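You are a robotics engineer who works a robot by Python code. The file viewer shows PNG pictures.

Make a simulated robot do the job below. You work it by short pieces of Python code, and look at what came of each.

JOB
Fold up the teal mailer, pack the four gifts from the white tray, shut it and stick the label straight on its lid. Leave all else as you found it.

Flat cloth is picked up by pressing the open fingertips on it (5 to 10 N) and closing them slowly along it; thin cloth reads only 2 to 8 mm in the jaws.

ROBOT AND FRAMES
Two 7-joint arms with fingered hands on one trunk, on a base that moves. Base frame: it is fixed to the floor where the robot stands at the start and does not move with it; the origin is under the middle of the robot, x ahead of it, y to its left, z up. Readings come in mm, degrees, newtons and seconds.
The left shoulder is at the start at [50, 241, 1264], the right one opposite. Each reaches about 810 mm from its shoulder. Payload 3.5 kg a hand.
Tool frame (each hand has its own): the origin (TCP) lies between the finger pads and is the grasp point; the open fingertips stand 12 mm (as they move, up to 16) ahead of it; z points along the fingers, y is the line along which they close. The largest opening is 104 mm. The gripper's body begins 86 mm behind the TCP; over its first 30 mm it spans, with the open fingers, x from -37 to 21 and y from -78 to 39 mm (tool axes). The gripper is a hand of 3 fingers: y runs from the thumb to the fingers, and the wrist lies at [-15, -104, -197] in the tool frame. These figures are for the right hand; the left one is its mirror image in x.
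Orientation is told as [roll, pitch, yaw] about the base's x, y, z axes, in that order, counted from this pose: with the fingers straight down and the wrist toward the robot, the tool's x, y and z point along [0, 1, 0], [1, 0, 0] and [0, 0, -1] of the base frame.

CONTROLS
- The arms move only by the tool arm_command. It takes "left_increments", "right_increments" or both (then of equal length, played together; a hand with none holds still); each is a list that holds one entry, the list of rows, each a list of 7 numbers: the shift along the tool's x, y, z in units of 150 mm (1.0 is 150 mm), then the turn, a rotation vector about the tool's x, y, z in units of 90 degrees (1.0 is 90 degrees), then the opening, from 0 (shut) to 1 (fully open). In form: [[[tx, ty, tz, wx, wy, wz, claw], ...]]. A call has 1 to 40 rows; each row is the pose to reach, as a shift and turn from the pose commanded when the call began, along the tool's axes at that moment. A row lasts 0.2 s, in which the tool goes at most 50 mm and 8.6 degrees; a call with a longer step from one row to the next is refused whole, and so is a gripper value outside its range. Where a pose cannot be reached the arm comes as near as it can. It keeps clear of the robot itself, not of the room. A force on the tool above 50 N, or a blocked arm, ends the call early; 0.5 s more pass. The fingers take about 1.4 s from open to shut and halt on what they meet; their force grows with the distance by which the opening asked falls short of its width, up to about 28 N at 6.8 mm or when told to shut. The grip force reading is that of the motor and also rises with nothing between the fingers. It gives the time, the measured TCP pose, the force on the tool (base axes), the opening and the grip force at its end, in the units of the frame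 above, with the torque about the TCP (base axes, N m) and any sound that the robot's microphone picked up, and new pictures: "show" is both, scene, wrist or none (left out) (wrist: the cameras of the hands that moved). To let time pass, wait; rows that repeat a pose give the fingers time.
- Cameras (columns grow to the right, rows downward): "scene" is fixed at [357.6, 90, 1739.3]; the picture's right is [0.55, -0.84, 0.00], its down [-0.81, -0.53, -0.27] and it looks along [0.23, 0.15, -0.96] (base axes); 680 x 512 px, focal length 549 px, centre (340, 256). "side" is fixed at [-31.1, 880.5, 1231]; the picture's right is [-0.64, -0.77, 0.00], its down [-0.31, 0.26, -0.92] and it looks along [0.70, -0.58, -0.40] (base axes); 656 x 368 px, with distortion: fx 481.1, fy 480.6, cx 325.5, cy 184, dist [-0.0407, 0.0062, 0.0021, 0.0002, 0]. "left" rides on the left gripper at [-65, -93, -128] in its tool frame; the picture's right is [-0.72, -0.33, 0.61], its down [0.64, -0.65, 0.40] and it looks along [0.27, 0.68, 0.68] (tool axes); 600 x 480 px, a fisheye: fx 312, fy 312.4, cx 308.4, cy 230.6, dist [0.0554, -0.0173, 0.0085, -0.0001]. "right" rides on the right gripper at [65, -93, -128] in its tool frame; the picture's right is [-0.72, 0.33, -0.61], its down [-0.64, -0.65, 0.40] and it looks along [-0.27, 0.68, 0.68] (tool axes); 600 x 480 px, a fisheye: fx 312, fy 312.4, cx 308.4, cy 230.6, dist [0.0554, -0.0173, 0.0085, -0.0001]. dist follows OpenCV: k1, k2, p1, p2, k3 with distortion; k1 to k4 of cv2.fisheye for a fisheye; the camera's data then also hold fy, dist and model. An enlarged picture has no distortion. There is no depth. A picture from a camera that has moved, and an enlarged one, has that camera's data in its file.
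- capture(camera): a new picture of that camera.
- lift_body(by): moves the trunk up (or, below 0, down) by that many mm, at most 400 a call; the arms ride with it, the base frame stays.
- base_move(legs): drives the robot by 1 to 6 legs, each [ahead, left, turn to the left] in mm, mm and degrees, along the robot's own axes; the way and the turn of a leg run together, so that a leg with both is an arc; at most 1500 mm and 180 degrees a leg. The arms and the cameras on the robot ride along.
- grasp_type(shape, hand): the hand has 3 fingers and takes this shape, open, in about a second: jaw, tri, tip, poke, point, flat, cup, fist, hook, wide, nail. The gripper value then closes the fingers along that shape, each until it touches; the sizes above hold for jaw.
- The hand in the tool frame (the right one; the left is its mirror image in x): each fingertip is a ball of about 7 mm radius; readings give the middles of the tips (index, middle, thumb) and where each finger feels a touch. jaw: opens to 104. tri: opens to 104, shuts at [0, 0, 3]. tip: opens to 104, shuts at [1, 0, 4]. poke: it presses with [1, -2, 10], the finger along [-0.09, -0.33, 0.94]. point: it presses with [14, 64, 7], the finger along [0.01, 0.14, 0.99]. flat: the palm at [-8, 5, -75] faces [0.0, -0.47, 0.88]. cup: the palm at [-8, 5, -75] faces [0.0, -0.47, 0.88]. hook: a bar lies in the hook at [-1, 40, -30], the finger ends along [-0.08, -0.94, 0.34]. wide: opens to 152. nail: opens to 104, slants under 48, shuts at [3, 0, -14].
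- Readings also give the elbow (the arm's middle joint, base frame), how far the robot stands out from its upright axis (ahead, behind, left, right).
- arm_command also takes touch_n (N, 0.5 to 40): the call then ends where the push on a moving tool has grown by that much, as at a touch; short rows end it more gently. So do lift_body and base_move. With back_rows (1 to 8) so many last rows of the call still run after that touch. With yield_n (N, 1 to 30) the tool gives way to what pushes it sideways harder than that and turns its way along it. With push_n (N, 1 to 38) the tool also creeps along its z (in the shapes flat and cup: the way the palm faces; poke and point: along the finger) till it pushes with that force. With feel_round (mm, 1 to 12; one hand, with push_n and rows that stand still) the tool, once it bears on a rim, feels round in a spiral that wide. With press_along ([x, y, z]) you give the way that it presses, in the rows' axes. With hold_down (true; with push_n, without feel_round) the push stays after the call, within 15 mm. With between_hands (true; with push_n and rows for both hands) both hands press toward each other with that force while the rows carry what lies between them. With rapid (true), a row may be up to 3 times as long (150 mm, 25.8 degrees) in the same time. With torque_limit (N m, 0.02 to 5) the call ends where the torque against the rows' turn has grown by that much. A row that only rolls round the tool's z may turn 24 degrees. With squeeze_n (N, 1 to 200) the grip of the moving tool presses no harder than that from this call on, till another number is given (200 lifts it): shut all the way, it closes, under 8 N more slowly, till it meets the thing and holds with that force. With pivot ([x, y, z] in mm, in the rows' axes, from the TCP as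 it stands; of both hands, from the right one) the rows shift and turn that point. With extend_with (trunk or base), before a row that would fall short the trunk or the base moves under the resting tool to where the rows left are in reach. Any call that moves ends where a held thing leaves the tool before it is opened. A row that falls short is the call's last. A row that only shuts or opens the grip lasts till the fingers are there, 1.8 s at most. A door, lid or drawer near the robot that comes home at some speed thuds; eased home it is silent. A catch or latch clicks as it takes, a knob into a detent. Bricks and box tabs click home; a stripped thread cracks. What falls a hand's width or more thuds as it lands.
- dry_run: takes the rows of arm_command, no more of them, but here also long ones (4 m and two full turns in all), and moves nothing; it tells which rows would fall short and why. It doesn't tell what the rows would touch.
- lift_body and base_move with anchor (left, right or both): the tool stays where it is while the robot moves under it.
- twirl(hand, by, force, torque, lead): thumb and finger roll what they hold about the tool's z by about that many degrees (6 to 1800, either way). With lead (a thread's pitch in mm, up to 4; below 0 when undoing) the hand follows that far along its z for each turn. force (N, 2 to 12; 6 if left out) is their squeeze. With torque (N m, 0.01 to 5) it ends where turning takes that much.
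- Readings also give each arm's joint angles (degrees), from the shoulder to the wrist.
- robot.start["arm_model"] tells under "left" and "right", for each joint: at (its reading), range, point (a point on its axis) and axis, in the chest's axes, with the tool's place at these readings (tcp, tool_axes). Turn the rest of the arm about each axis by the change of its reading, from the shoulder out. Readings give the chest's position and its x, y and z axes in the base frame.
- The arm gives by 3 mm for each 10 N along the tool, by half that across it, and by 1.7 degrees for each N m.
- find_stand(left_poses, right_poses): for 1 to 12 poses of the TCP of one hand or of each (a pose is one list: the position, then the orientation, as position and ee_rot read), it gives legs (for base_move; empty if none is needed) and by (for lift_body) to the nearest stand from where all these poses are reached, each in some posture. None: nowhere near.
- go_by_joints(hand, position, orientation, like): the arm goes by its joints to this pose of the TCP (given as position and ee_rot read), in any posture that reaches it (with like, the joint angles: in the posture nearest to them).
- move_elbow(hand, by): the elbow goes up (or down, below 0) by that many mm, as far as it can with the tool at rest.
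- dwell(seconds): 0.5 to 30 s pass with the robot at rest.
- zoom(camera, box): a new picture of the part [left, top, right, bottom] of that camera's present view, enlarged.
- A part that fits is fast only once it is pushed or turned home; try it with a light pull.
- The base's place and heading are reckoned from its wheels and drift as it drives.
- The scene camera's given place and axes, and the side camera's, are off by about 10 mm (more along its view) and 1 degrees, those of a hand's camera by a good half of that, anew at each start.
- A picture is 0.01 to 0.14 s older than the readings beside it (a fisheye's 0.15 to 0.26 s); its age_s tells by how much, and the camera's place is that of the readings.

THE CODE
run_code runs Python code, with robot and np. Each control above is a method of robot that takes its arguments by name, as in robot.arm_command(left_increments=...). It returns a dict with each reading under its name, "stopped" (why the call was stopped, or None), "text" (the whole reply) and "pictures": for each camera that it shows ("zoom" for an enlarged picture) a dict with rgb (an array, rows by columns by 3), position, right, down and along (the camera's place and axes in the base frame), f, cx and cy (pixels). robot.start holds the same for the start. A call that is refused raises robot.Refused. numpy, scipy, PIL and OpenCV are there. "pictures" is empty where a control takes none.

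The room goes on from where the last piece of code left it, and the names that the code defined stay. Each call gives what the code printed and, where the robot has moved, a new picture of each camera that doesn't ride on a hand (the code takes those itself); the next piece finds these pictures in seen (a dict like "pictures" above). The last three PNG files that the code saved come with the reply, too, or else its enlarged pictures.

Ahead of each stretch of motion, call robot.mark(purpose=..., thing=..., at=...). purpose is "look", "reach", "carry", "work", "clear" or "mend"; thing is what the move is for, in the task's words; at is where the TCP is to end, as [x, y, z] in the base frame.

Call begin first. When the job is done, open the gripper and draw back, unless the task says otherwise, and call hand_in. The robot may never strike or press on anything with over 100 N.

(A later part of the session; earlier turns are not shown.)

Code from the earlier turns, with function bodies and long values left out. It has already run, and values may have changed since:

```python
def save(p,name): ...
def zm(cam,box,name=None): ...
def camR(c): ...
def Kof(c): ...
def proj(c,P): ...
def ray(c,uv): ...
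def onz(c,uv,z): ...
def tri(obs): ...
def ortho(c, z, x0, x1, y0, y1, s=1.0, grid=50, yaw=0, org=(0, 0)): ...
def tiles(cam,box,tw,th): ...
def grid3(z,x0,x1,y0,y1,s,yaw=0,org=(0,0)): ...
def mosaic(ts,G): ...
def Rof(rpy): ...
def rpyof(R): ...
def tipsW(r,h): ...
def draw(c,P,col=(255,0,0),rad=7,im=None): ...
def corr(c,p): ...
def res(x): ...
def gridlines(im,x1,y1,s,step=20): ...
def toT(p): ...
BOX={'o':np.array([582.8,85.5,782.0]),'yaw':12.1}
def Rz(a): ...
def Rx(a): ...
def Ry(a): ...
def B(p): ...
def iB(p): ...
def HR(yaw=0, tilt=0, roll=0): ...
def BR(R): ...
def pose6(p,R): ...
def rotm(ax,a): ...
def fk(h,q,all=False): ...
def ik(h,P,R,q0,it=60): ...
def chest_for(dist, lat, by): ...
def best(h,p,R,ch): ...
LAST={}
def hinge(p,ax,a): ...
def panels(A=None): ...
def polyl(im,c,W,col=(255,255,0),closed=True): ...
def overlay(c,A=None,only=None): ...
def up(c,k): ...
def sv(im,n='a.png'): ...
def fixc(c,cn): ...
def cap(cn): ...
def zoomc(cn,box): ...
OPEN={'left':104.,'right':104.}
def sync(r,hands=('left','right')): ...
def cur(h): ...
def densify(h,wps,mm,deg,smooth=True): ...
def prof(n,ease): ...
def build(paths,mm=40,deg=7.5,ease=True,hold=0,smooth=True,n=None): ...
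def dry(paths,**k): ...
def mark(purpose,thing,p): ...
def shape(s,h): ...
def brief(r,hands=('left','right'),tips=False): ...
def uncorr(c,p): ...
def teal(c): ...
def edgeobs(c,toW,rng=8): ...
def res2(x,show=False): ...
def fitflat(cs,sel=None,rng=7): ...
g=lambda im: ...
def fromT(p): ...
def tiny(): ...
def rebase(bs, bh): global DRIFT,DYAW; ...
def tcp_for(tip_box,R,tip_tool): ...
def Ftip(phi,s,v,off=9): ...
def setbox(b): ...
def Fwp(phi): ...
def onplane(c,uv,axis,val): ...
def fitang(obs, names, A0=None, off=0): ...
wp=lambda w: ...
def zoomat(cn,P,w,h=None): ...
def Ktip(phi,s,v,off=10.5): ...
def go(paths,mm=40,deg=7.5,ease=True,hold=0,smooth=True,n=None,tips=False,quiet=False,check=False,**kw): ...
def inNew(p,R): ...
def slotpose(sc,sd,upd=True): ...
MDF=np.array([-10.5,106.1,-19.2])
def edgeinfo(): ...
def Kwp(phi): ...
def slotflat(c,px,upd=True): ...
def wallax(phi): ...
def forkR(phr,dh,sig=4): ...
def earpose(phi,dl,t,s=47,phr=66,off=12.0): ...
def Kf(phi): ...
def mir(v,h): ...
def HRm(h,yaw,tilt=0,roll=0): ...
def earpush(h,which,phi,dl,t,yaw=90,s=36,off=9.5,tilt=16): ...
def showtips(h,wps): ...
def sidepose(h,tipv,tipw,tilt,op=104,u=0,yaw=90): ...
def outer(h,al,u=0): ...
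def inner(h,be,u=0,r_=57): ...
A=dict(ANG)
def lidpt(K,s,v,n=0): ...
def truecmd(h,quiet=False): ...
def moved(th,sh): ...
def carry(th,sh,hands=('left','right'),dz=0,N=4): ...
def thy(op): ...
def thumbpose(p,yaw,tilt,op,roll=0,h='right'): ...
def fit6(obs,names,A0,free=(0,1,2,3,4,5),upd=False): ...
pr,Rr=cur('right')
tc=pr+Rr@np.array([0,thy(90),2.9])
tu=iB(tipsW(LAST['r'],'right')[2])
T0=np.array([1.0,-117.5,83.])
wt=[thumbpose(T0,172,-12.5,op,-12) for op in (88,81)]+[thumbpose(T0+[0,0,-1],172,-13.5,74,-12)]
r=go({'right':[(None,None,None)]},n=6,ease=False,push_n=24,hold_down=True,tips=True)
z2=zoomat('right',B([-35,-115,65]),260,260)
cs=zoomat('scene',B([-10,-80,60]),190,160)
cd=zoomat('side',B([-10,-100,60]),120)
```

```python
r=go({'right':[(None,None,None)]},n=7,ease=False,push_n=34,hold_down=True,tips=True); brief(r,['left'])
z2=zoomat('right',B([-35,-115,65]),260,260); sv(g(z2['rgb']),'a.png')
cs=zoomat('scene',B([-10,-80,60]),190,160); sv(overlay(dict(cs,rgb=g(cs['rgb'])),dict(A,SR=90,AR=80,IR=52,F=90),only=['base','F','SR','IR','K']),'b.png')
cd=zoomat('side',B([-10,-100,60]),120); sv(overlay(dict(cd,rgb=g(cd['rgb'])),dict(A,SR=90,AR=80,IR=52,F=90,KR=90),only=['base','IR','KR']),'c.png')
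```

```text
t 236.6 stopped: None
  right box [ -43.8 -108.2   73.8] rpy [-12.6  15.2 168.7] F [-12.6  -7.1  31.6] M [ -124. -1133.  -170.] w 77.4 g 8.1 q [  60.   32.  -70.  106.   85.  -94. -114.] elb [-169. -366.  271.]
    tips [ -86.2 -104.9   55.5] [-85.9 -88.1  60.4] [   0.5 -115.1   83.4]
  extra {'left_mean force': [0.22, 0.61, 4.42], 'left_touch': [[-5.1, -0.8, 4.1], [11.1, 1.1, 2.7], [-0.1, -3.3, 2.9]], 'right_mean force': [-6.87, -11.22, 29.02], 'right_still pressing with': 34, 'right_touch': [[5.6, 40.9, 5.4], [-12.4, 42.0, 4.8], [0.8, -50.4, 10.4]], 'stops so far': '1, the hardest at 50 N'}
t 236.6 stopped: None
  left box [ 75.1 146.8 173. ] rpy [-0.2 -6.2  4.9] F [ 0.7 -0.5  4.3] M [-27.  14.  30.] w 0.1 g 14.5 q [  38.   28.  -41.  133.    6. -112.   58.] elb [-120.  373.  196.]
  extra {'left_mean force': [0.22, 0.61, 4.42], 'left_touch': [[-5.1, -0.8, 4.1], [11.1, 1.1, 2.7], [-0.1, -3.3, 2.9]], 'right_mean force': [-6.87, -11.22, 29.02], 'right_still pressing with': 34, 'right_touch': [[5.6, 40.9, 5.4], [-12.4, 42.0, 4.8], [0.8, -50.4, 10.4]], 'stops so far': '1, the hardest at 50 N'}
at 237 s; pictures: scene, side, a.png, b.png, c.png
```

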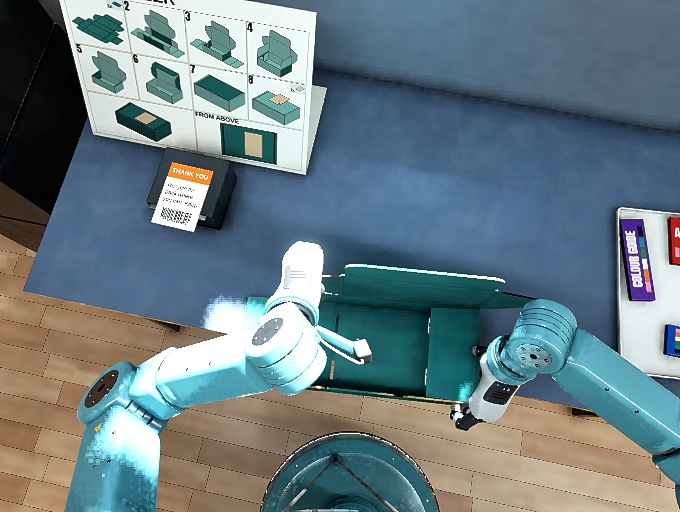

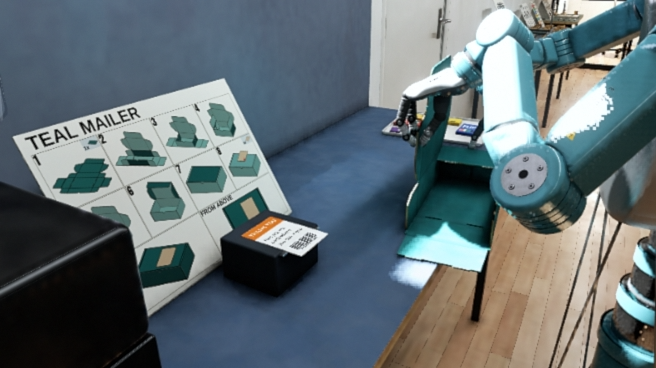

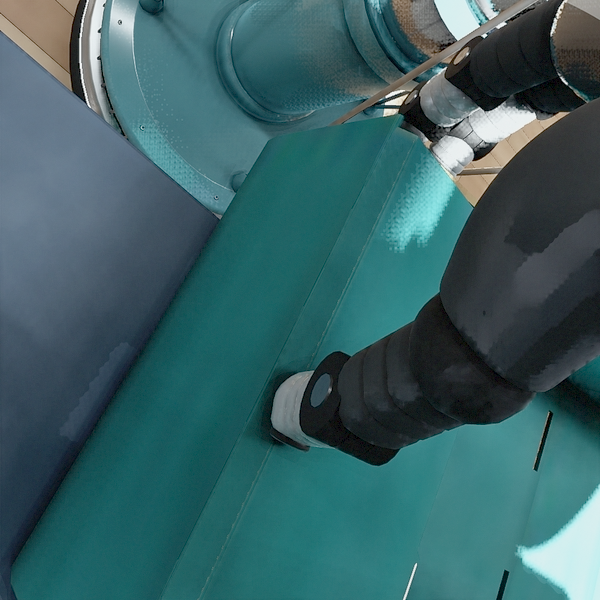

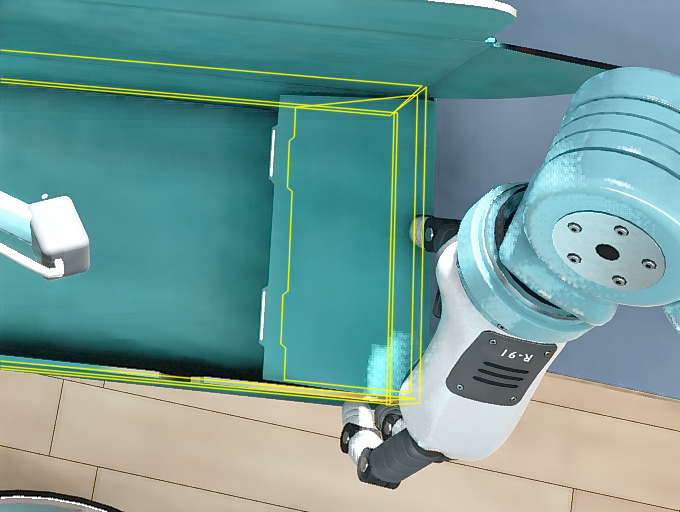

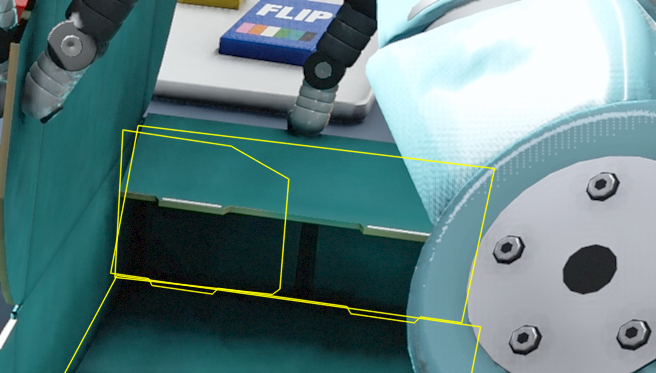

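```python
def inpush(h,be,u=8,r_=52,yaw=78,tilt=-15,dv=0,off=9):
    # flat hand h pushes the inner wall of the opposite side from inside
    sg=-1 if h=='left' else 1; b=np.radians(be); R=HRm(h,yaw,tilt)
    tip=np.array([u,sg*(112+dv-r_*np.sin(b)+off*np.cos(b)),74+r_*np.cos(b)+off*np.sin(b)])
    return (tip-R@mir(MDF,h),R)
pl,Rl=cur('left'); print(pl)
pre=inpush('left',105,dv=1); pre=(pre[0]+[0,14,42],HRm('left',78,-8))
wl=[(None,None,40),(pl+[-3,2,56],HR(0,6),50),(np.array([22,135,225.]),HR(-25,4),50),(np.array([-5,95,170.]),HR(-55,0),50),(pre[0],pre[1],50)]
print([None if w[0] is None else w[0].round() for w in wl])
dry({'left':wl+[inpush('left',b,dv=1) for b in (110,145,165,182)]})
```

```text
[ 77.1 148.1 170.3]
[None, array([ 74., 150., 226.]), array([ 22., 135., 225.]), array([ -5.,  95., 170.]), array([-25.,  56., 120.])]
19 rows: left hand would fall short: row 8 (row 8: joint 4 at its end (1 is at the shoulder); short by 7.0 mm and 3.0 degrees; another posture of the arm reaches the last pose; with extend_with the robot looks for a place from which the rows are in reach)
left fingertips at the last pose, as now bent (base frame): [[470.0, 35.0, 809.0], [484.0, 44.0, 809.0], [467.0, 47.0, 813.0]]
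at 237 s; pictures: scene, side
```

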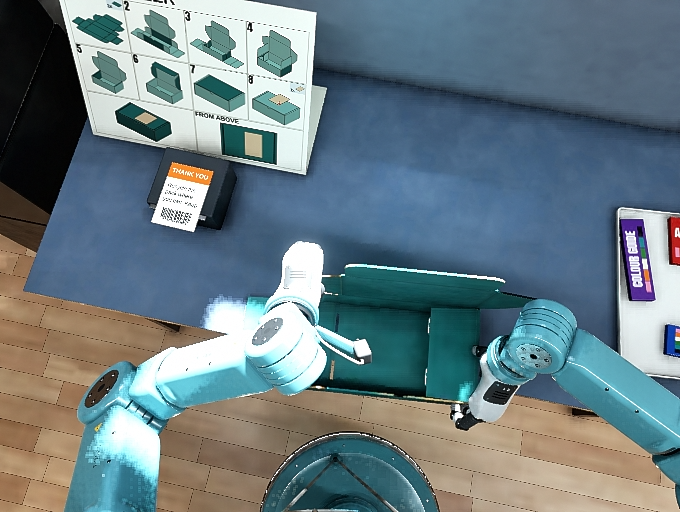

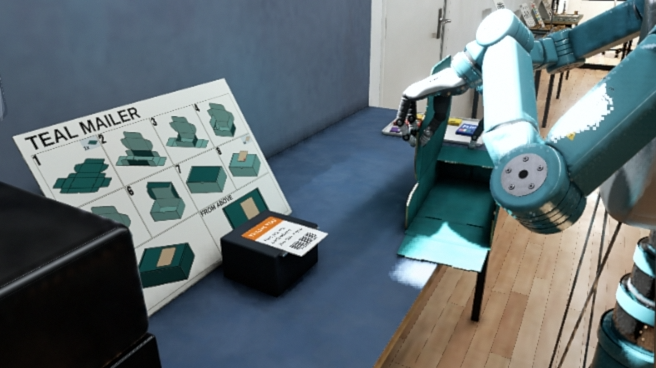

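```python
wl=[(pl+[0,0,1.5],None,36),(np.array([78,200,168.]),HR(0,3),40),(np.array([35,198,155.]),HR(-25,-3),44),(np.array([-8,130,138.]),HR(-58,-6),48),(pre[0],pre[1],50)]
dry({'left':wl+[inpush('left',b,dv=1) for b in (110,145,165,182)]})
```

```text
19 rows: every row is in reach
left fingertips at the last pose, as now bent (base frame): [[470.0, 35.0, 809.0], [484.0, 44.0, 809.0], [467.0, 47.0, 813.0]]
at 237 s; pictures: scene, side
```

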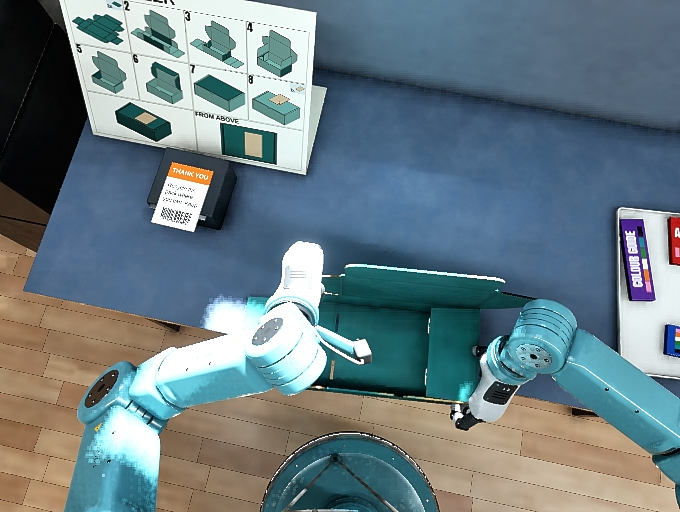

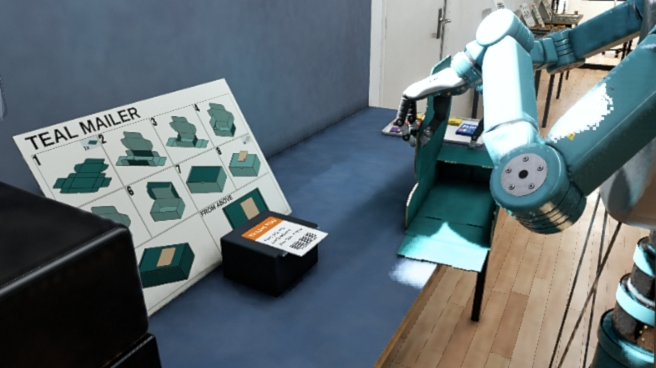

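```python
mark('reach','inner right wall of the mailer',pre[0])
r=go({'left':[wl[0]]},n=2,ease=False,hold=1,quiet=True,squeeze_n=14)
r=go({'left':wl[1:]},check=True); r=shape('flat','left'); brief(r,['right'],True)
cl=cap('left'); sv(g(cl['rgb']),'a.png')
cs=zoomat('scene',B([0,-40,60]),260,200); sv(overlay(dict(cs,rgb=g(cs['rgb'])),dict(A,SR=90,AR=80,IR=30,F=90,K=85),only=['base','F','SR','IR','K']),'b.png')
z2=zoomat('right',B([45,-115,65]),260,260); sv(g(z2['rgb']),'c.png')
```

```text
t 242.9 stopped: None
  left box [-26.3  53.3 120. ] rpy [  0.3   8.3 -78. ] F [ 0.   0.2 -0.4] M [ 35. -19.  40.] w 49.7 g 0.0 q [ 42.  28. -49. 124.  52. -90.  -2.] elb [-105.  371.  213.]
  extra {'right_still pressing with': 34, 'right_touch': [[5.1, 40.6, 5.6], [-12.1, 41.8, 5.4], [-1.0, -52.7, 9.4]], 'stops so far': '1, the hardest at 50 N'}
t 243.8 stopped: None
  left box [-26.2  53.7 119.9] rpy [  0.3   8.2 -77.9] F [ 0.3  0.5 -0.2] M [ 22. -23. -10.] w 96.1 g 0.1 q [ 42.  28. -49. 124.  52. -90.  -2.] elb [-107.  370.  210.]
  extra {'right_still pressing with': 34, 'right_touch': [[6.0, 40.3, 5.9], [-12.2, 41.9, 4.5], [-1.4, -51.7, 9.7]], 'stops so far': '1, the hardest at 50 N'}
[[-10.9, 90.9, -19.6], [11.5, 99.7, -12.9], [-44.8, 53.7, -45.9]]
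t 243.8 stopped: None
  right box [ -42.5 -107.1   73.1] rpy [-12.7  15.4 168.7] F [-10.7  -5.7  29.8] M [ -137. -1115.  -210.] w 77.7 g 8.3 q [  60.   32.  -70.  105.   85.  -94. -114.] elb [-167. -369.  273.]
    tips [ -84.9 -103.9   54.6] [-84.7 -87.   59.6] [   3.3 -114.1   83.4]
  extra {'right_still pressing with': 34, 'right_touch': [[6.0, 40.3, 5.9], [-12.2, 41.9, 4.5], [-1.4, -51.7, 9.7]], 'stops so far': '1, the hardest at 50 N'}
at 244 s; pictures: scene, side, a.png, b.png, c.png
```

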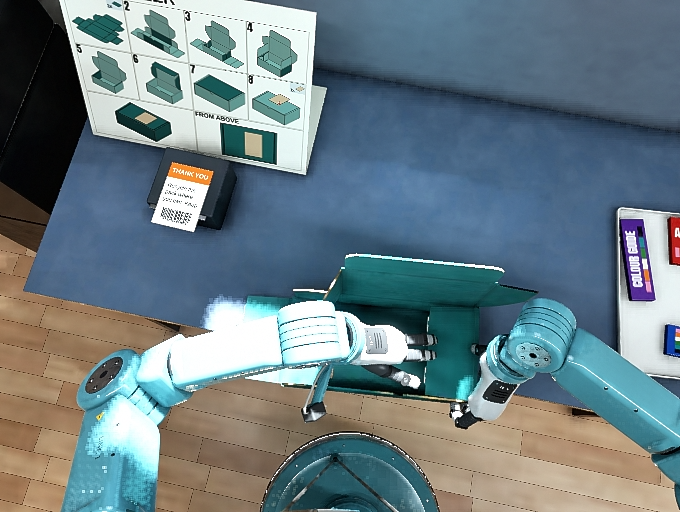

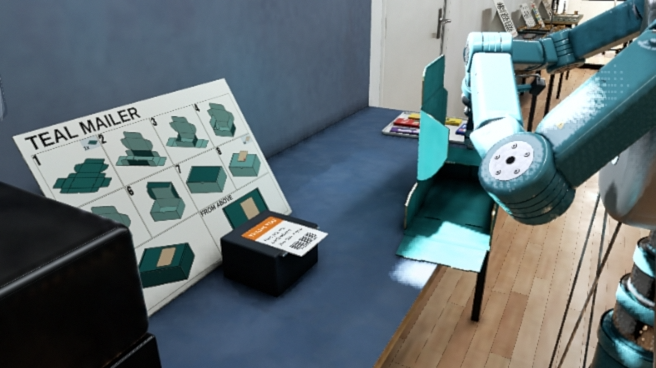

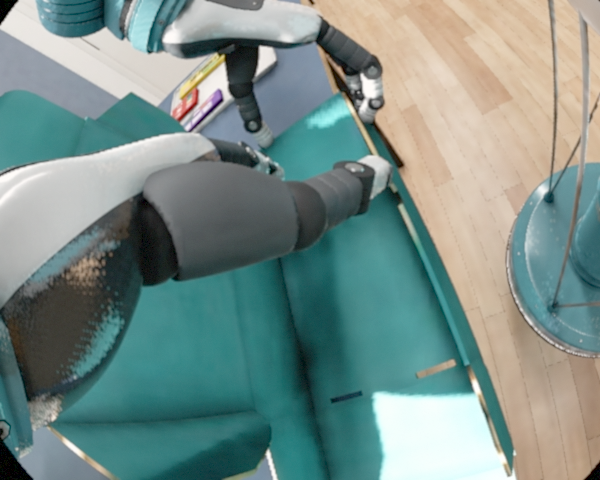

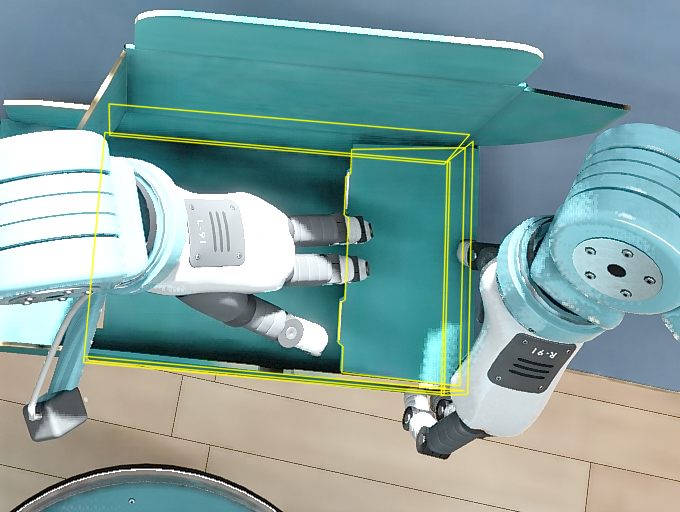

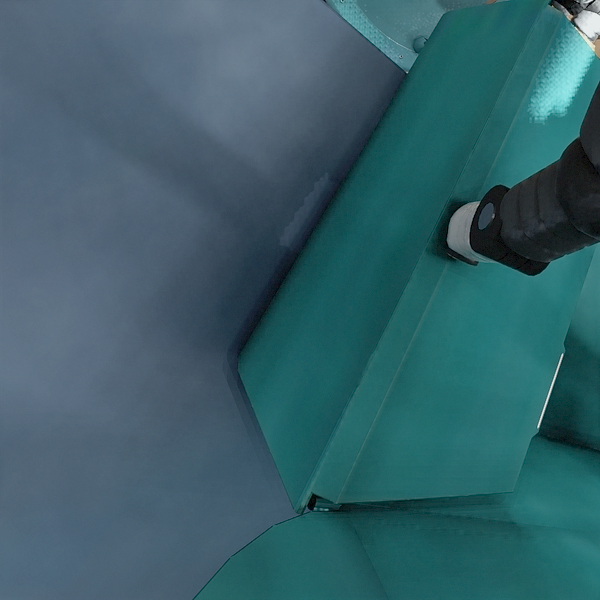

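```python
wl=[inpush('left',b,dv=0.5) for b in (108,130,150,165,176)]
mark('work','inner right wall of the mailer',wl[-1][0])
r=go({'left':wl},mm=11,check=True,hold=2,tips=True); brief(r,['right'],True)
cs=zoomat('scene',B([0,-80,40]),170,150); sv(overlay(dict(cs,rgb=g(cs['rgb'])),dict(A,SR=90,AR=88,IR=88,F=90,K=85),only=['base','IR','slotR40','slotR-40']),'a.png')
cl=zoomat('left',B([-40,-105,20]),220,220); sv(g(cl['rgb']),'b.png')
```

```text
t 246.7 stopped: None
  left box [-25.7   3.3  32.4] rpy [  0.2  14.8 -77.7] F [ 0.7  1.  -0.2] M [-27.  -8. -20.] w 0.0 g 0.0 q [ 41.  17. -60. 106.  41. -85.  -4.] elb [-111.  310.  190.]
    tips [-16.3 -95.6  32.9] [  7.8 -98.   23. ] [-51.3 -70.7  63.7]
  extra {'left_mean force': [-0.78, 1.65, 0.89], 'left_touch': [None, [7.6, 113.2, -17.2], None], 'right_mean force': [-7.41, -10.53, 30.05], 'right_still pressing with': 34, 'right_touch': [[6.1, 41.9, 5.6], [-12.0, 41.4, 4.7], [-1.0, -52.1, 10.0]], 'stops so far': '1, the hardest at 50 N'}
t 246.7 stopped: None
  right box [ -42.5 -108.1   71.9] rpy [-12.7  15.3 168.8] F [-11.   -5.6  30.2] M [ -133. -1106.  -190.] w 78.3 g 7.2 q [  60.   32.  -70.  105.   85.  -94. -114.] elb [-165. -366.  275.]
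    tips [ -84.9 -104.9   53.5] [-84.6 -88.   58.5] [   3.4 -114.9   82.1]
  extra {'left_mean force': [-0.78, 1.65, 0.89], 'left_touch': [None, [7.6, 113.2, -17.2], None], 'right_mean force': [-7.41, -10.53, 30.05], 'right_still pressing with': 34, 'right_touch': [[6.1, 41.9, 5.6], [-12.0, 41.4, 4.7], [-1.0, -52.1, 10.0]], 'stops so far': '1, the hardest at 50 N'}
at 247 s; pictures: scene, side, a.png, b.png
```

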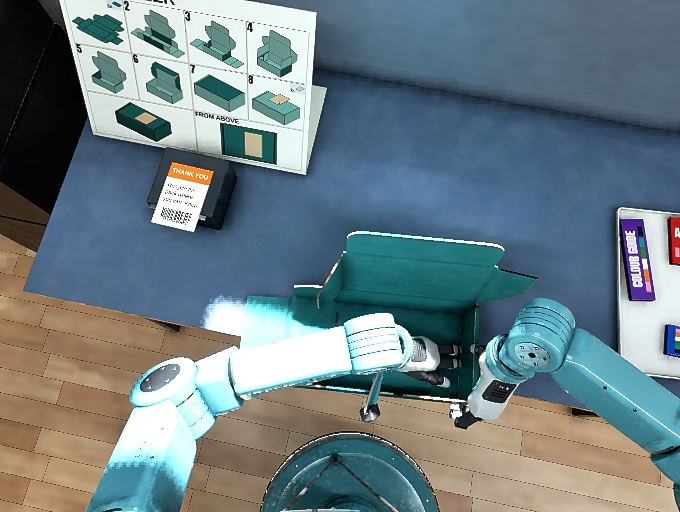

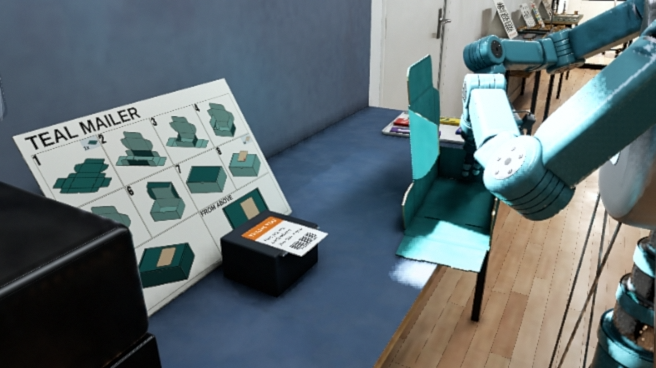

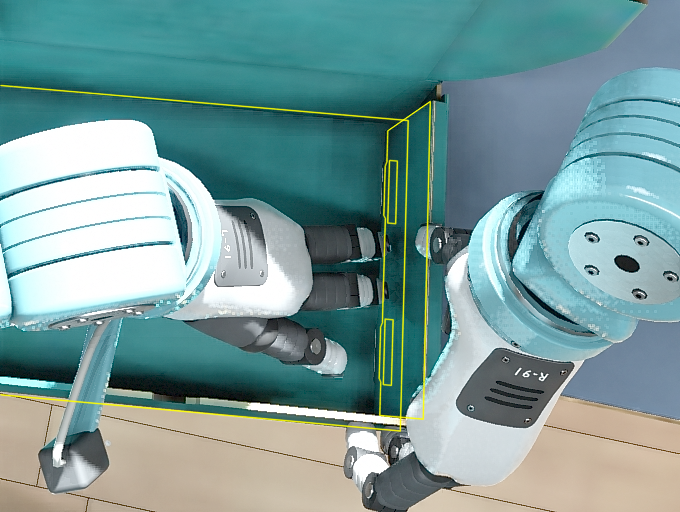

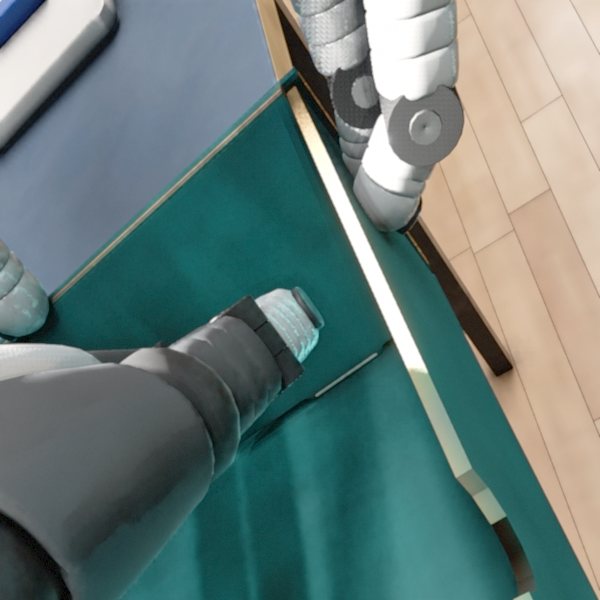

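```python
wl=[inpush('left',b,dv=0.5) for b in (181,186)]
mark('work','inner right wall of the mailer',wl[-1][0])
r=go({'left':wl},n=4,ease=False,check=True,hold=3,tips=True); brief(r,['right'],True)
cs=zoomat('scene',B([0,-80,40]),170,150); sv(overlay(dict(cs,rgb=g(cs['rgb'])),dict(A,SR=90,AR=90,IR=90,F=90,K=85),only=['base','slotR40','slotR-40']),'a.png')
cl=zoomat('left',B([-40,-105,20]),220,220); sv(g(cl['rgb']),'b.png')
z2=zoomat('right',B([70,-115,55]),160,160); sv(g(z2['rgb']),'c.png')
```

```text
t 248.6 stopped: None
  left box [-24.5  -4.4  31. ] rpy [  0.3  14.9 -77.7] F [-1.2  7.2  1.4] M [-45. -21. 100.] w 96.3 g 0.1 q [ 42.  16. -60. 104.  40. -84.  -3.] elb [-110.  306.  190.]
    tips [ -15.4 -103.2   29.8] [   7.6 -104.5   19.3] [-50.2 -78.5  62.1]
  extra {'left_mean force': [-4.19, 5.29, 1.75], 'left_touch': [None, [6.8, 112.0, -16.7], None], 'right_mean force': [-6.59, -10.85, 29.62], 'right_still pressing with': 34, 'right_touch': [[5.3, 40.7, 6.1], [-12.6, 42.5, 5.5], [-1.4, -52.6, 10.4]], 'stops so far': '1, the hardest at 50 N'}
t 248.6 stopped: None
  right box [ -42.4 -107.9   71.9] rpy [-12.7  15.3 168.8] F [-9.8 -6.5 29.4] M [ -147. -1133.  -160.] w 78.3 g 8.0 q [  60.   32.  -70.  105.   84.  -94. -115.] elb [-165. -366.  275.]
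    tips [ -84.8 -104.7   53.5] [-84.6 -87.9  58.5] [   3.5 -114.8   82.1]
  extra {'left_mean force': [-4.19, 5.29, 1.75], 'left_touch': [None, [6.8, 112.0, -16.7], None], 'right_mean force': [-6.59, -10.85, 29.62], 'right_still pressing with': 34, 'right_touch': [[5.3, 40.7, 6.1], [-12.6, 42.5, 5.5], [-1.4, -52.6, 10.4]], 'stops so far': '1, the hardest at 50 N'}
at 249 s; pictures: scene, side, a.png, b.png, c.png
```

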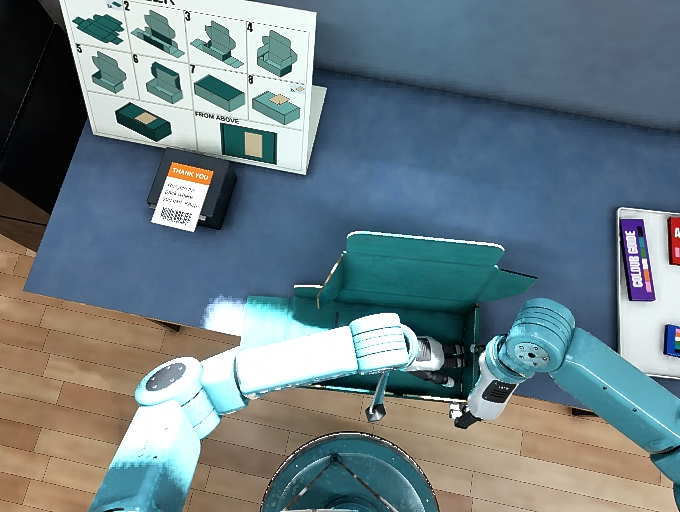

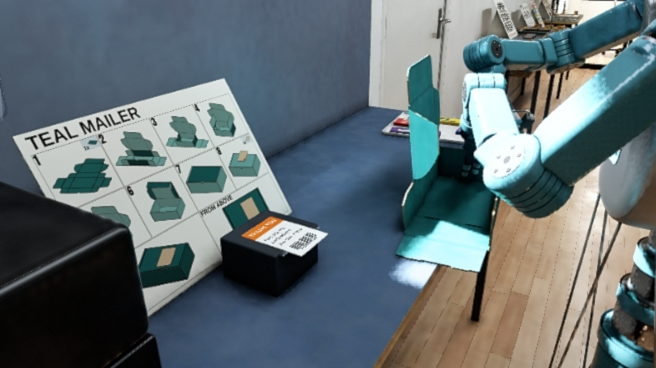

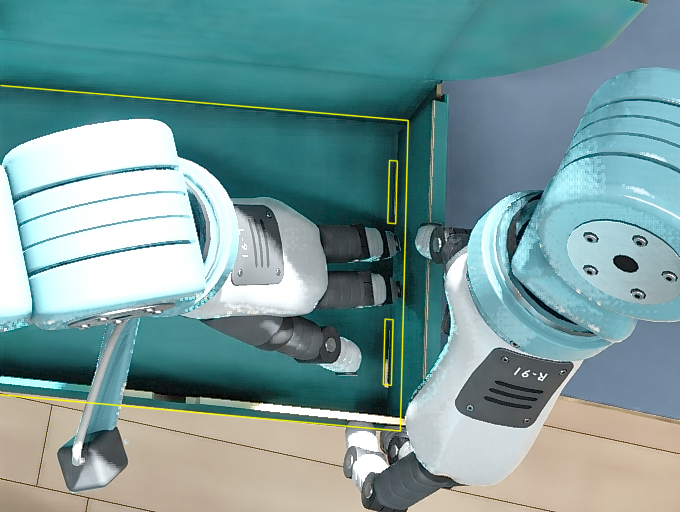

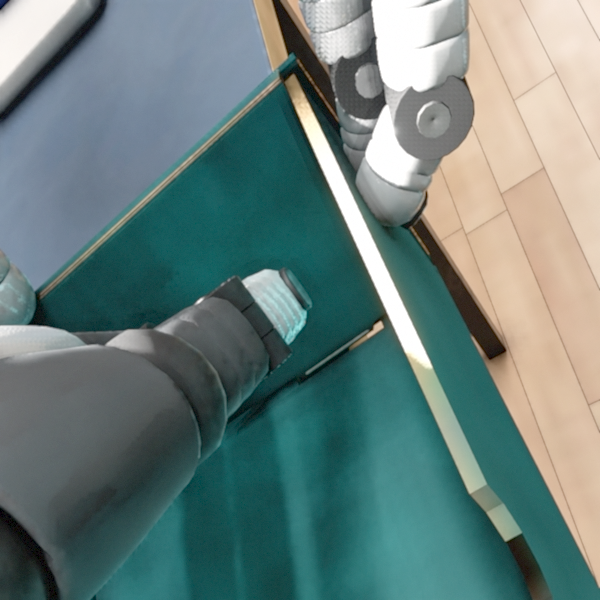

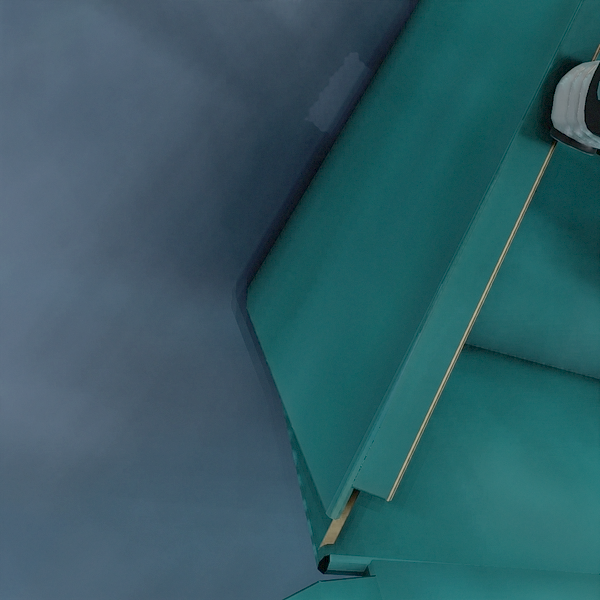

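```python
print(LAST['r']['text']); print(list(LAST['r'].keys()))
cl=zoomat('left',B([-40,-112,0]),90,90); sv(g(cl['rgb']),'a.png')
cs=zoomat('scene',B([0,-112,0]),90,100); im=cs['rgb'].astype(float); sv(np.clip(255*(im/160)**0.6,0,255).astype(np.uint8),'b.png')
cd=zoomat('side',B([40,-112,10]),60); im=cd['rgb'].astype(float); sv(np.clip(255*(im/120)**0.5,0,255).astype(np.uint8),'c.png')
```

```text
clock: 248.6
left_position: [473.1, 39.5, 814.0]
left_ee_rot: [0.3, 14.9, -49.8]
left_ft_force: [-4.4, 5.8, 1.4]
left_mean force: [-4.19, 5.29, 1.75]
left_moment: [-0.03, -0.04, 0.1]
left_grip_width: 96.3
left_grasp_force: 0.1
left_shape: flat
left_fingertips: [[-12.0, 95.4, -24.2], [10.1, 104.1, -15.5], [-40.6, 56.6, -47.5]]
left_touch: [-, [6.8, 112.0, -16.7], -]
left_joint angles: [41.6, 15.6, -60.1, 104.2, 40.1, -84.5, -3.4]
left_elbow: [252.3, 273.7, 973.1]
right_position: [505.7, -60.3, 854.9]
right_ee_rot: [-12.7, 15.3, -163.3]
right_ft_force: [-5.6, -10.3, 29.4]
right_mean force: [-6.59, -10.85, 29.62]
right_still pressing with: 34
right_moment: [0.4, -1.07, -0.16]
right_grip_width: 78.3
right_grasp_force: 8.0
right_shape: jaw
right_fingertips: [[6.4, 45.6, 5.3], [-11.0, 47.2, 3.5], [-1.6, -47.4, 2.8]]
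right_touch: [[5.3, 40.7, 6.1], [-12.6, 42.5, 5.5], [-1.4, -52.6, 10.4]]
right_joint angles: [60.3, 31.7, -70.3, 104.9, 84.5, -93.9, -114.6]
right_elbow: [517.7, -346.3, 1057.8]
left joints allow a turn about the tool's z of: [120.0, -80.0]
trunk travel left (down, up): [-306.0, 448.0]
robot x, y, heading: [122.4, -90.0, 19.5]
stands out: [476.0, 240.0, 363.0, 444.0]
chest position: [160.1, -74.4, 1213.0]
chest axes: [[0.9359, 0.3312, -0.1198], [-0.3336, 0.9427, -0.0003], [0.1128, 0.0402, 0.9928]]
stops so far: 1, the hardest at 50 N
['stopped', 'text', 'clock', 'left_position', 'left_ee_rot', 'left_ft_force', 'left_mean force', 'left_moment', 'left_grip_width', 'left_grasp_force', 'left_shape', 'left_fingertips', 'left_touch', 'left_joint angles', 'left_elbow', 'right_position', 'right_ee_rot', 'right_ft_force', 'right_mean force', 'right_still pressing with', 'right_moment', 'right_grip_width', 'right_grasp_force', 'right_shape', 'right_fingertips', 'right_touch', 'right_joint angles', 'right_elbow', "left joints allow a turn about the tool's z of", 'trunk travel left (down, up)', 'robot x, y, heading', 'stands out', 'chest position', 'chest axes', 'stops so far', 'pictures']
at 249 s; pictures: a.png, b.png, c.png
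```

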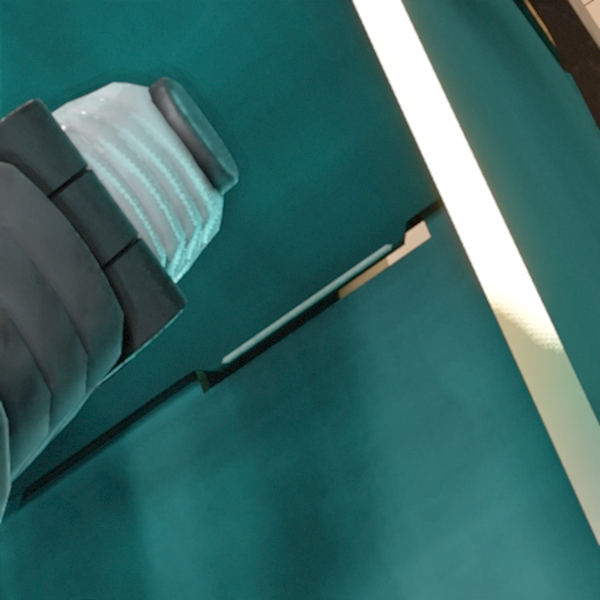

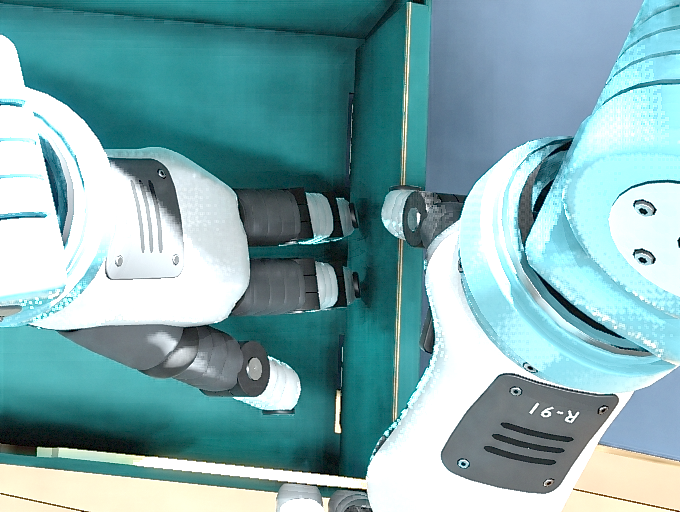

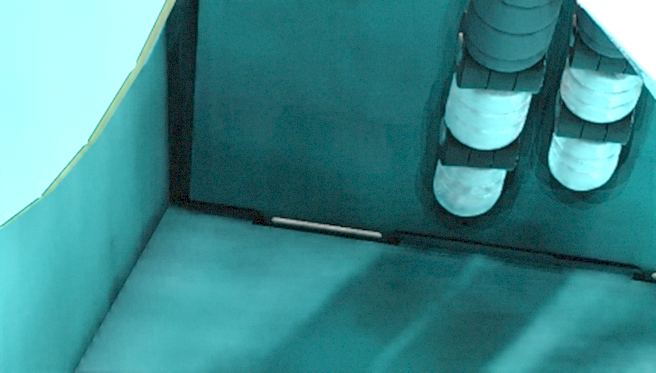

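```python
def enh(c,m=140,p=0.55): return np.clip(255*(c['rgb'].astype(float)/m)**p,0,255).astype(np.uint8)
za=zoomat('right',B([76,-116,73]),55,55); sv(enh(za),'a.png')
zb=zoomat('right',B([-75,-116,73]),55,55); sv(enh(zb),'b.png')
zc=zoomat('side',B([76,-114,70]),40); sv(enh(zc),'c.png')
print(iB(za['position']),iB(zc['position']))
```

```text
[   4.6 -205.8  203.7] [-92.5 978.2 449.4]
at 249 s; pictures: a.png, b.png, c.png
```

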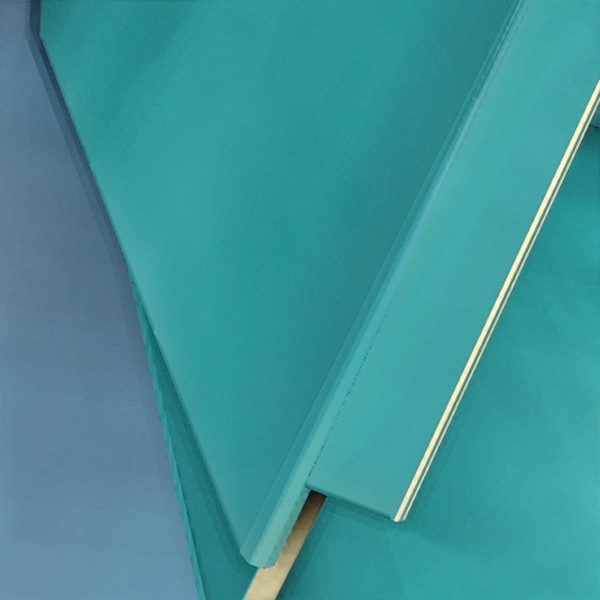

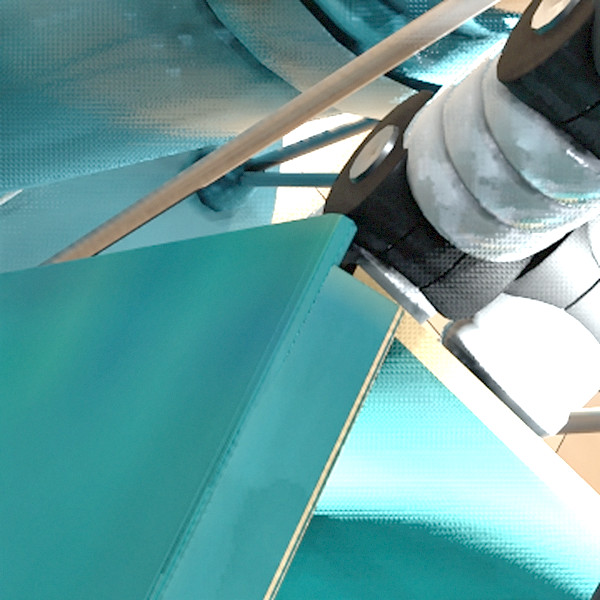

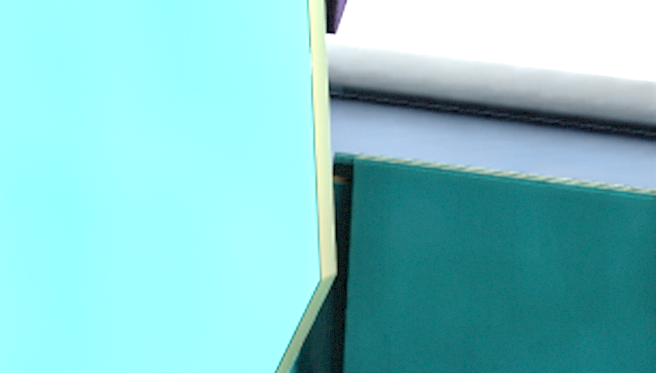

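```python
def onu(c,px,u):
    o,d=ray(c,px); o=iB(o); d=Rz(-BOX['yaw'])@d; return o+d*(u-o[0])/d[0]
def onv(c,px,v):
    o,d=ray(c,px); o=iB(o); d=Rz(-BOX['yaw'])@d; return o+d*(v-o[1])/d[1]
def onw(c,px,w):
    o,d=ray(c,px); o=iB(o); d=Rz(-BOX['yaw'])@d; return o+d*(w-o[2])/d[2]
for c,a,b,u in ((za,(309,486),(399,521),73.5),(zb,(331,266),(403,310),-73.5)):
    p,q=onu(c,a,u),onu(c,b,u); d=q-p; print(p,q,'len',np.linalg.norm(d).round(1),'AR',np.degrees(np.arctan2(d[1],d[2])).round(1))
print('outer top',onu(za,(262,563),78),onu(zb,(345,220),-78),'base corner',onw(za,(38,38),-3))
print('ear top edge',onv(za,(318,495),-115.5),onv(za,(258,595),-115.5))
print('side',[onv(zc,p,-111) for p in ((353,154),(650,192))],[onv(zc,p,-115.5) for p in ((342,180),)],onv(zc,(342,154),-119))
```

```text
[  73.5 -112.9   65.6] [  73.5 -106.7   68.4] len 6.8 AR 65.6
[ -73.5 -121.8   82.2] [ -73.5 -115.8   84.5] len 6.5 AR 69.2
outer top [  78.  -113.5   65.2] [ -78.  -121.8   81.2] base corner [  76. -118.   -3.]
ear top edge [  71.3 -115.5   70.9] [  77.4 -115.5   69.5]
side [array([  73.2, -111. ,   78.4]), array([  28.8, -111. ,   78. ])] [array([  75.2, -115.5,   72.5])] [  76.1 -119.    75.5]
at 249 s; pictures: none, as the robot has not moved
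```

```python
def lpinch(be,u=24,r_=52,yaw=75,tilt=20,h='left',vo=129.5):
    sg=-1 if h=='left' else 1; b=np.radians(be); tv=112.5-r_*np.sin(b)+8.5*np.cos(b); tw=74+r_*np.cos(b)+8.5*np.sin(b)
    op=(vo-tv)/np.cos(np.radians(tilt))/np.sin(np.radians(yaw))-14
    return thumbpose([u,sg*tv,tw],yaw,tilt,op,h=h)
pl,Rl=cur('left')
up_=[(pl+[0,30,18],Rl),(pl+[8,42,60],HRm('left',77,-6)),(np.array([0,5,122.]),HRm('left',75,8))]
mark('mend','right side wall of the mailer, not yet latched',lpinch(180)[0])
r=go({'left':up_},check=True); r=shape('jaw','left')
w135=lpinch(132)
pre=[(np.array([20,-55,128.]),HRm('left',75,16),80),(w135[0]+[0,-3,48],w135[1],62)]
print([(w[0].round(),w[2]) for w in pre+[lpinch(b) for b in (132,155,170,180)]])
r=go({'left':pre},check=True,tips=True); brief(r,['right'],True)
cs=zoomat('scene',B([0,-80,60]),200,170); sv(g(cs['rgb']),'a.png')
cd=zoomat('side',B([10,-100,60]),120); sv(enh(cd),'b.png')
sv(g(cap('right')['rgb']),'c.png')
```

```text
t 250.3 stopped: None
  left box [ -1.5   4.5 123.9] rpy [  0.   -7.9 -75. ] F [-0.9 -0.1  0.3] M [  4. -14.  10.] w 96.3 g 0.1 q [ 37.  27. -46. 121.  49. -72.  -5.] elb [-130.  368.  193.]
  extra {'right_still pressing with': 34, 'right_touch': [[7.0, 41.5, 5.7], [-11.6, 42.4, 4.6], [-1.4, -52.7, 10.2]], 'stops so far': '1, the hardest at 50 N'}
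t 251.2 stopped: None
  left box [ -1.1   4.4 123.5] rpy [  0.1  -7.9 -75. ] F [-0.5  0.1 -0.4] M [ 36.   4. -40.] w 99.0 g 0.1 q [ 37.  27. -46. 121.  49. -72.  -5.] elb [-130.  368.  193.]
  extra {'right_still pressing with': 34, 'right_touch': [[5.7, 41.3, 5.9], [-12.2, 42.2, 5.1], [-0.3, -52.6, 10.5]], 'stops so far': '1, the hardest at 50 N'}
[[-6.6, 56.7, 2.8], [10.9, 59.7, 3.9], [-10.2, -49.9, 3.8]]
[(array([ 20., -55., 128.]), 80), (array([  32., -101.,  108.]), 62), (array([ 32., -98.,  60.]), np.float64(53.569615927414546)), (array([  30., -105.,   42.]), np.float64(37.42793352977811)), (array([  28., -111.,   34.]), np.float64(23.899724979448834)), (array([  27., -116.,   30.]), np.float64(14.093806438937403))]
t 252.7 stopped: None
  left box [  31.9 -101.   109.2] rpy [  0.2 -19.9 -75.2] F [-0.1 -0.8 -0.2] M [18. 13. 30.] w 65.1 g 5.7 q [ 38.  13. -50. 103.  44. -56. -12.] elb [-126.  299.  179.]
    tips [  35.8 -139.9  118.5] [  52.9 -135.6  119. ] [ 22.8 -66.1  93.3]
  extra {'right_still pressing with': 34, 'right_touch': [[5.5, 41.6, 6.0], [-11.6, 42.3, 4.7], [-1.0, -52.5, 10.0]], 'stops so far': '1, the hardest at 50 N'}
t 252.7 stopped: None
  right box [ -42.2 -108.2   71.6] rpy [-12.8  15.4 168.7] F [-11.6  -5.4  30. ] M [  -80. -1134.  -190.] w 78.4 g 7.8 q [  60.   32.  -70.  105.   84.  -94. -115.] elb [-167. -367.  269.]
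    tips [ -84.6 -104.9   53.1] [-84.3 -88.1  58.1] [   3.7 -115.1   81.9]
  extra {'right_still pressing with': 34, 'right_touch': [[5.5, 41.6, 6.0], [-11.6, 42.3, 4.7], [-1.0, -52.5, 10.0]], 'stops so far': '1, the hardest at 50 N'}
at 253 s; pictures: scene, side, a.png, b.png, c.png
```

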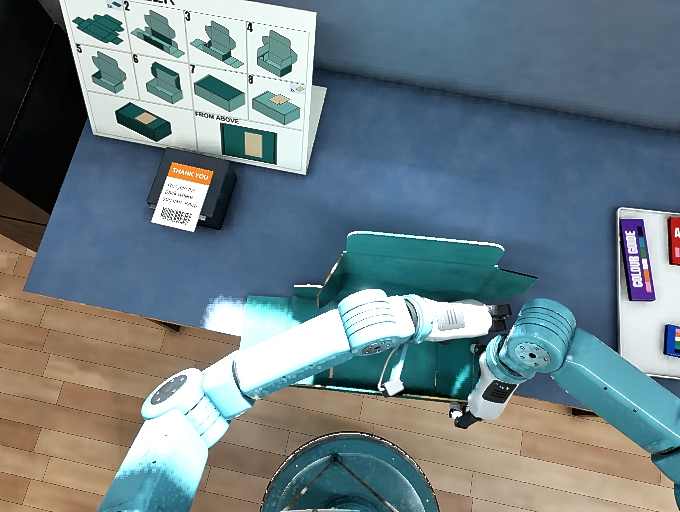

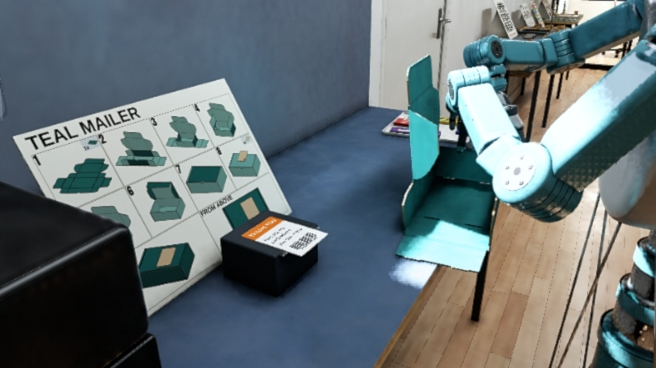

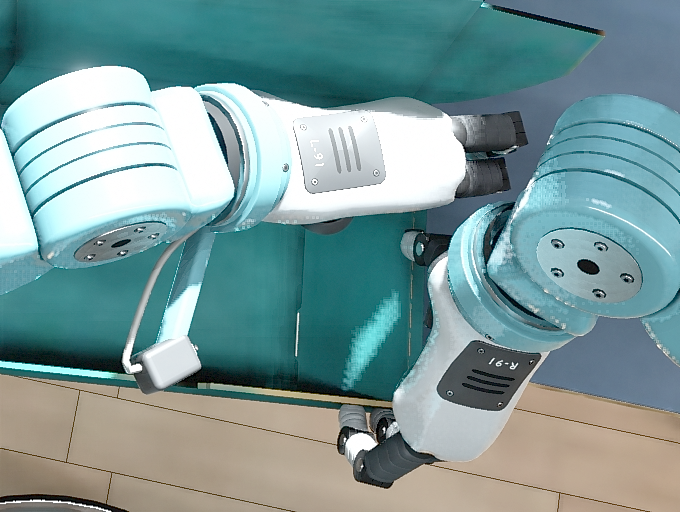

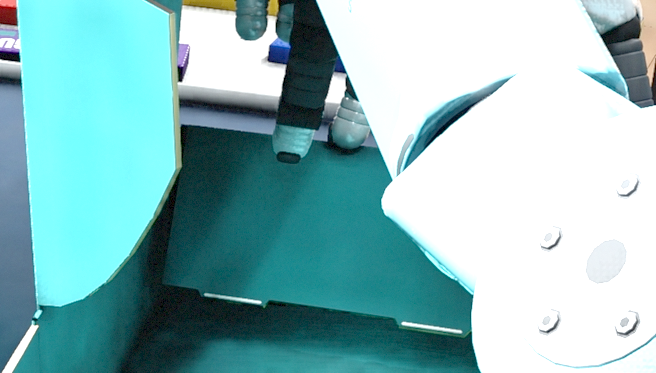

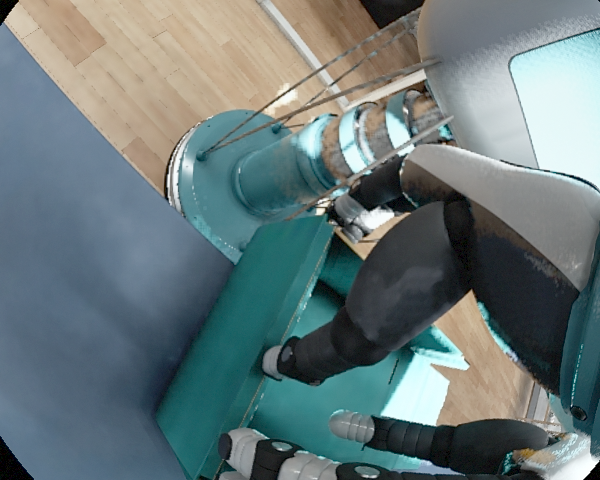

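```python
wl=[lpinch(b,u=22) for b in (134,155,170,180)]
wl[-1]=(wl[-1][0],wl[-1][1],10)
mark('work','right side wall of the mailer, pinched',wl[-1][0])
r=go({'left':wl},mm=14,check=True,tips=True,squeeze_n=18)
r=go({'left':[(None,None,0)]},n=1,ease=False,hold=3,tips=True); brief(r,['right'],True)
cl=zoomat('left',B([-30,-112,20]),200,200); sv(enh(cl,170),'a.png')
cd=zoomat('side',B([20,-112,20]),80); sv(enh(cd),'b.png')
sv(g(cap('right')['rgb']),'c.png')
```

```text
t 254.8 stopped: None
  left box [  25.6 -114.4   29.7] rpy [  0.1 -19.9 -75.2] F [0.8 2.2 0.4] M [-43.  68. -30.] w 35.3 g 5.3 q [ 33.  11. -53.  91.  44. -43. -20.] elb [-143.  285.  162.]
    tips [  25.4 -136.4   33.7] [  42.5 -135.9   35.2] [ 20.7 -95.6  20.1]
  extra {'left_touch': [[-18.2, 26.4, -71.6], None, [-1.7, -16.2, 6.0]], 'right_still pressing with': 34, 'right_touch': [[6.0, 41.6, 5.9], [-11.0, 42.8, 5.2], [-0.9, -52.6, 9.3]], 'stops so far': '1, the hardest at 50 N'}
t 258.1 stopped: None
  left box [  26.1 -115.1   28.7] rpy [  0.  -19.9 -75.2] F [1.7 0.8 0.3] M [ 30. 142. -20.] w 14.3 g 14.2 q [ 33.  11. -53.  91.  44. -43. -20.] elb [-146.  284.  165.]
    tips [  22.7 -126.8   30. ] [  41.6 -127.8   30. ] [  24.1 -106.4   23.3]
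  extra {'left_mean force': [0.48, 2.42, -0.04], 'left_touch': [[-5.1, 5.0, 0.7], [13.7, 9.7, 2.3], [-2.3, -5.1, 3.2]], 'right_mean force': [-7.22, -9.71, 29.64], 'right_still pressing with': 34, 'right_touch': [[5.1, 40.2, 5.7], [-12.4, 41.4, 5.2], [-1.2, -53.2, 10.2]], 'stops so far': '1, the hardest at 50 N'}
t 258.1 stopped: None
  right box [ -41.4 -107.3   72.6] rpy [-13.1  15.5 168.6] F [-10.6  -3.6  30.5] M [  -97. -1317.  -220.] w 78.5 g 7.9 q [  60.   32.  -70.  105.   84.  -94. -115.] elb [-166. -372.  273.]
    tips [ -83.7 -103.9   54. ] [-83.5 -87.1  59.1] [   5.5 -114.2   83.3]
  extra {'left_mean force': [0.48, 2.42, -0.04], 'left_touch': [[-5.1, 5.0, 0.7], [13.7, 9.7, 2.3], [-2.3, -5.1, 3.2]], 'right_mean force': [-7.22, -9.71, 29.64], 'right_still pressing with': 34, 'right_touch': [[5.1, 40.2, 5.7], [-12.4, 41.4, 5.2], [-1.2, -53.2, 10.2]], 'stops so far': '1, the hardest at 50 N'}
at 258 s; pictures: scene, side, a.png, b.png, c.png
```

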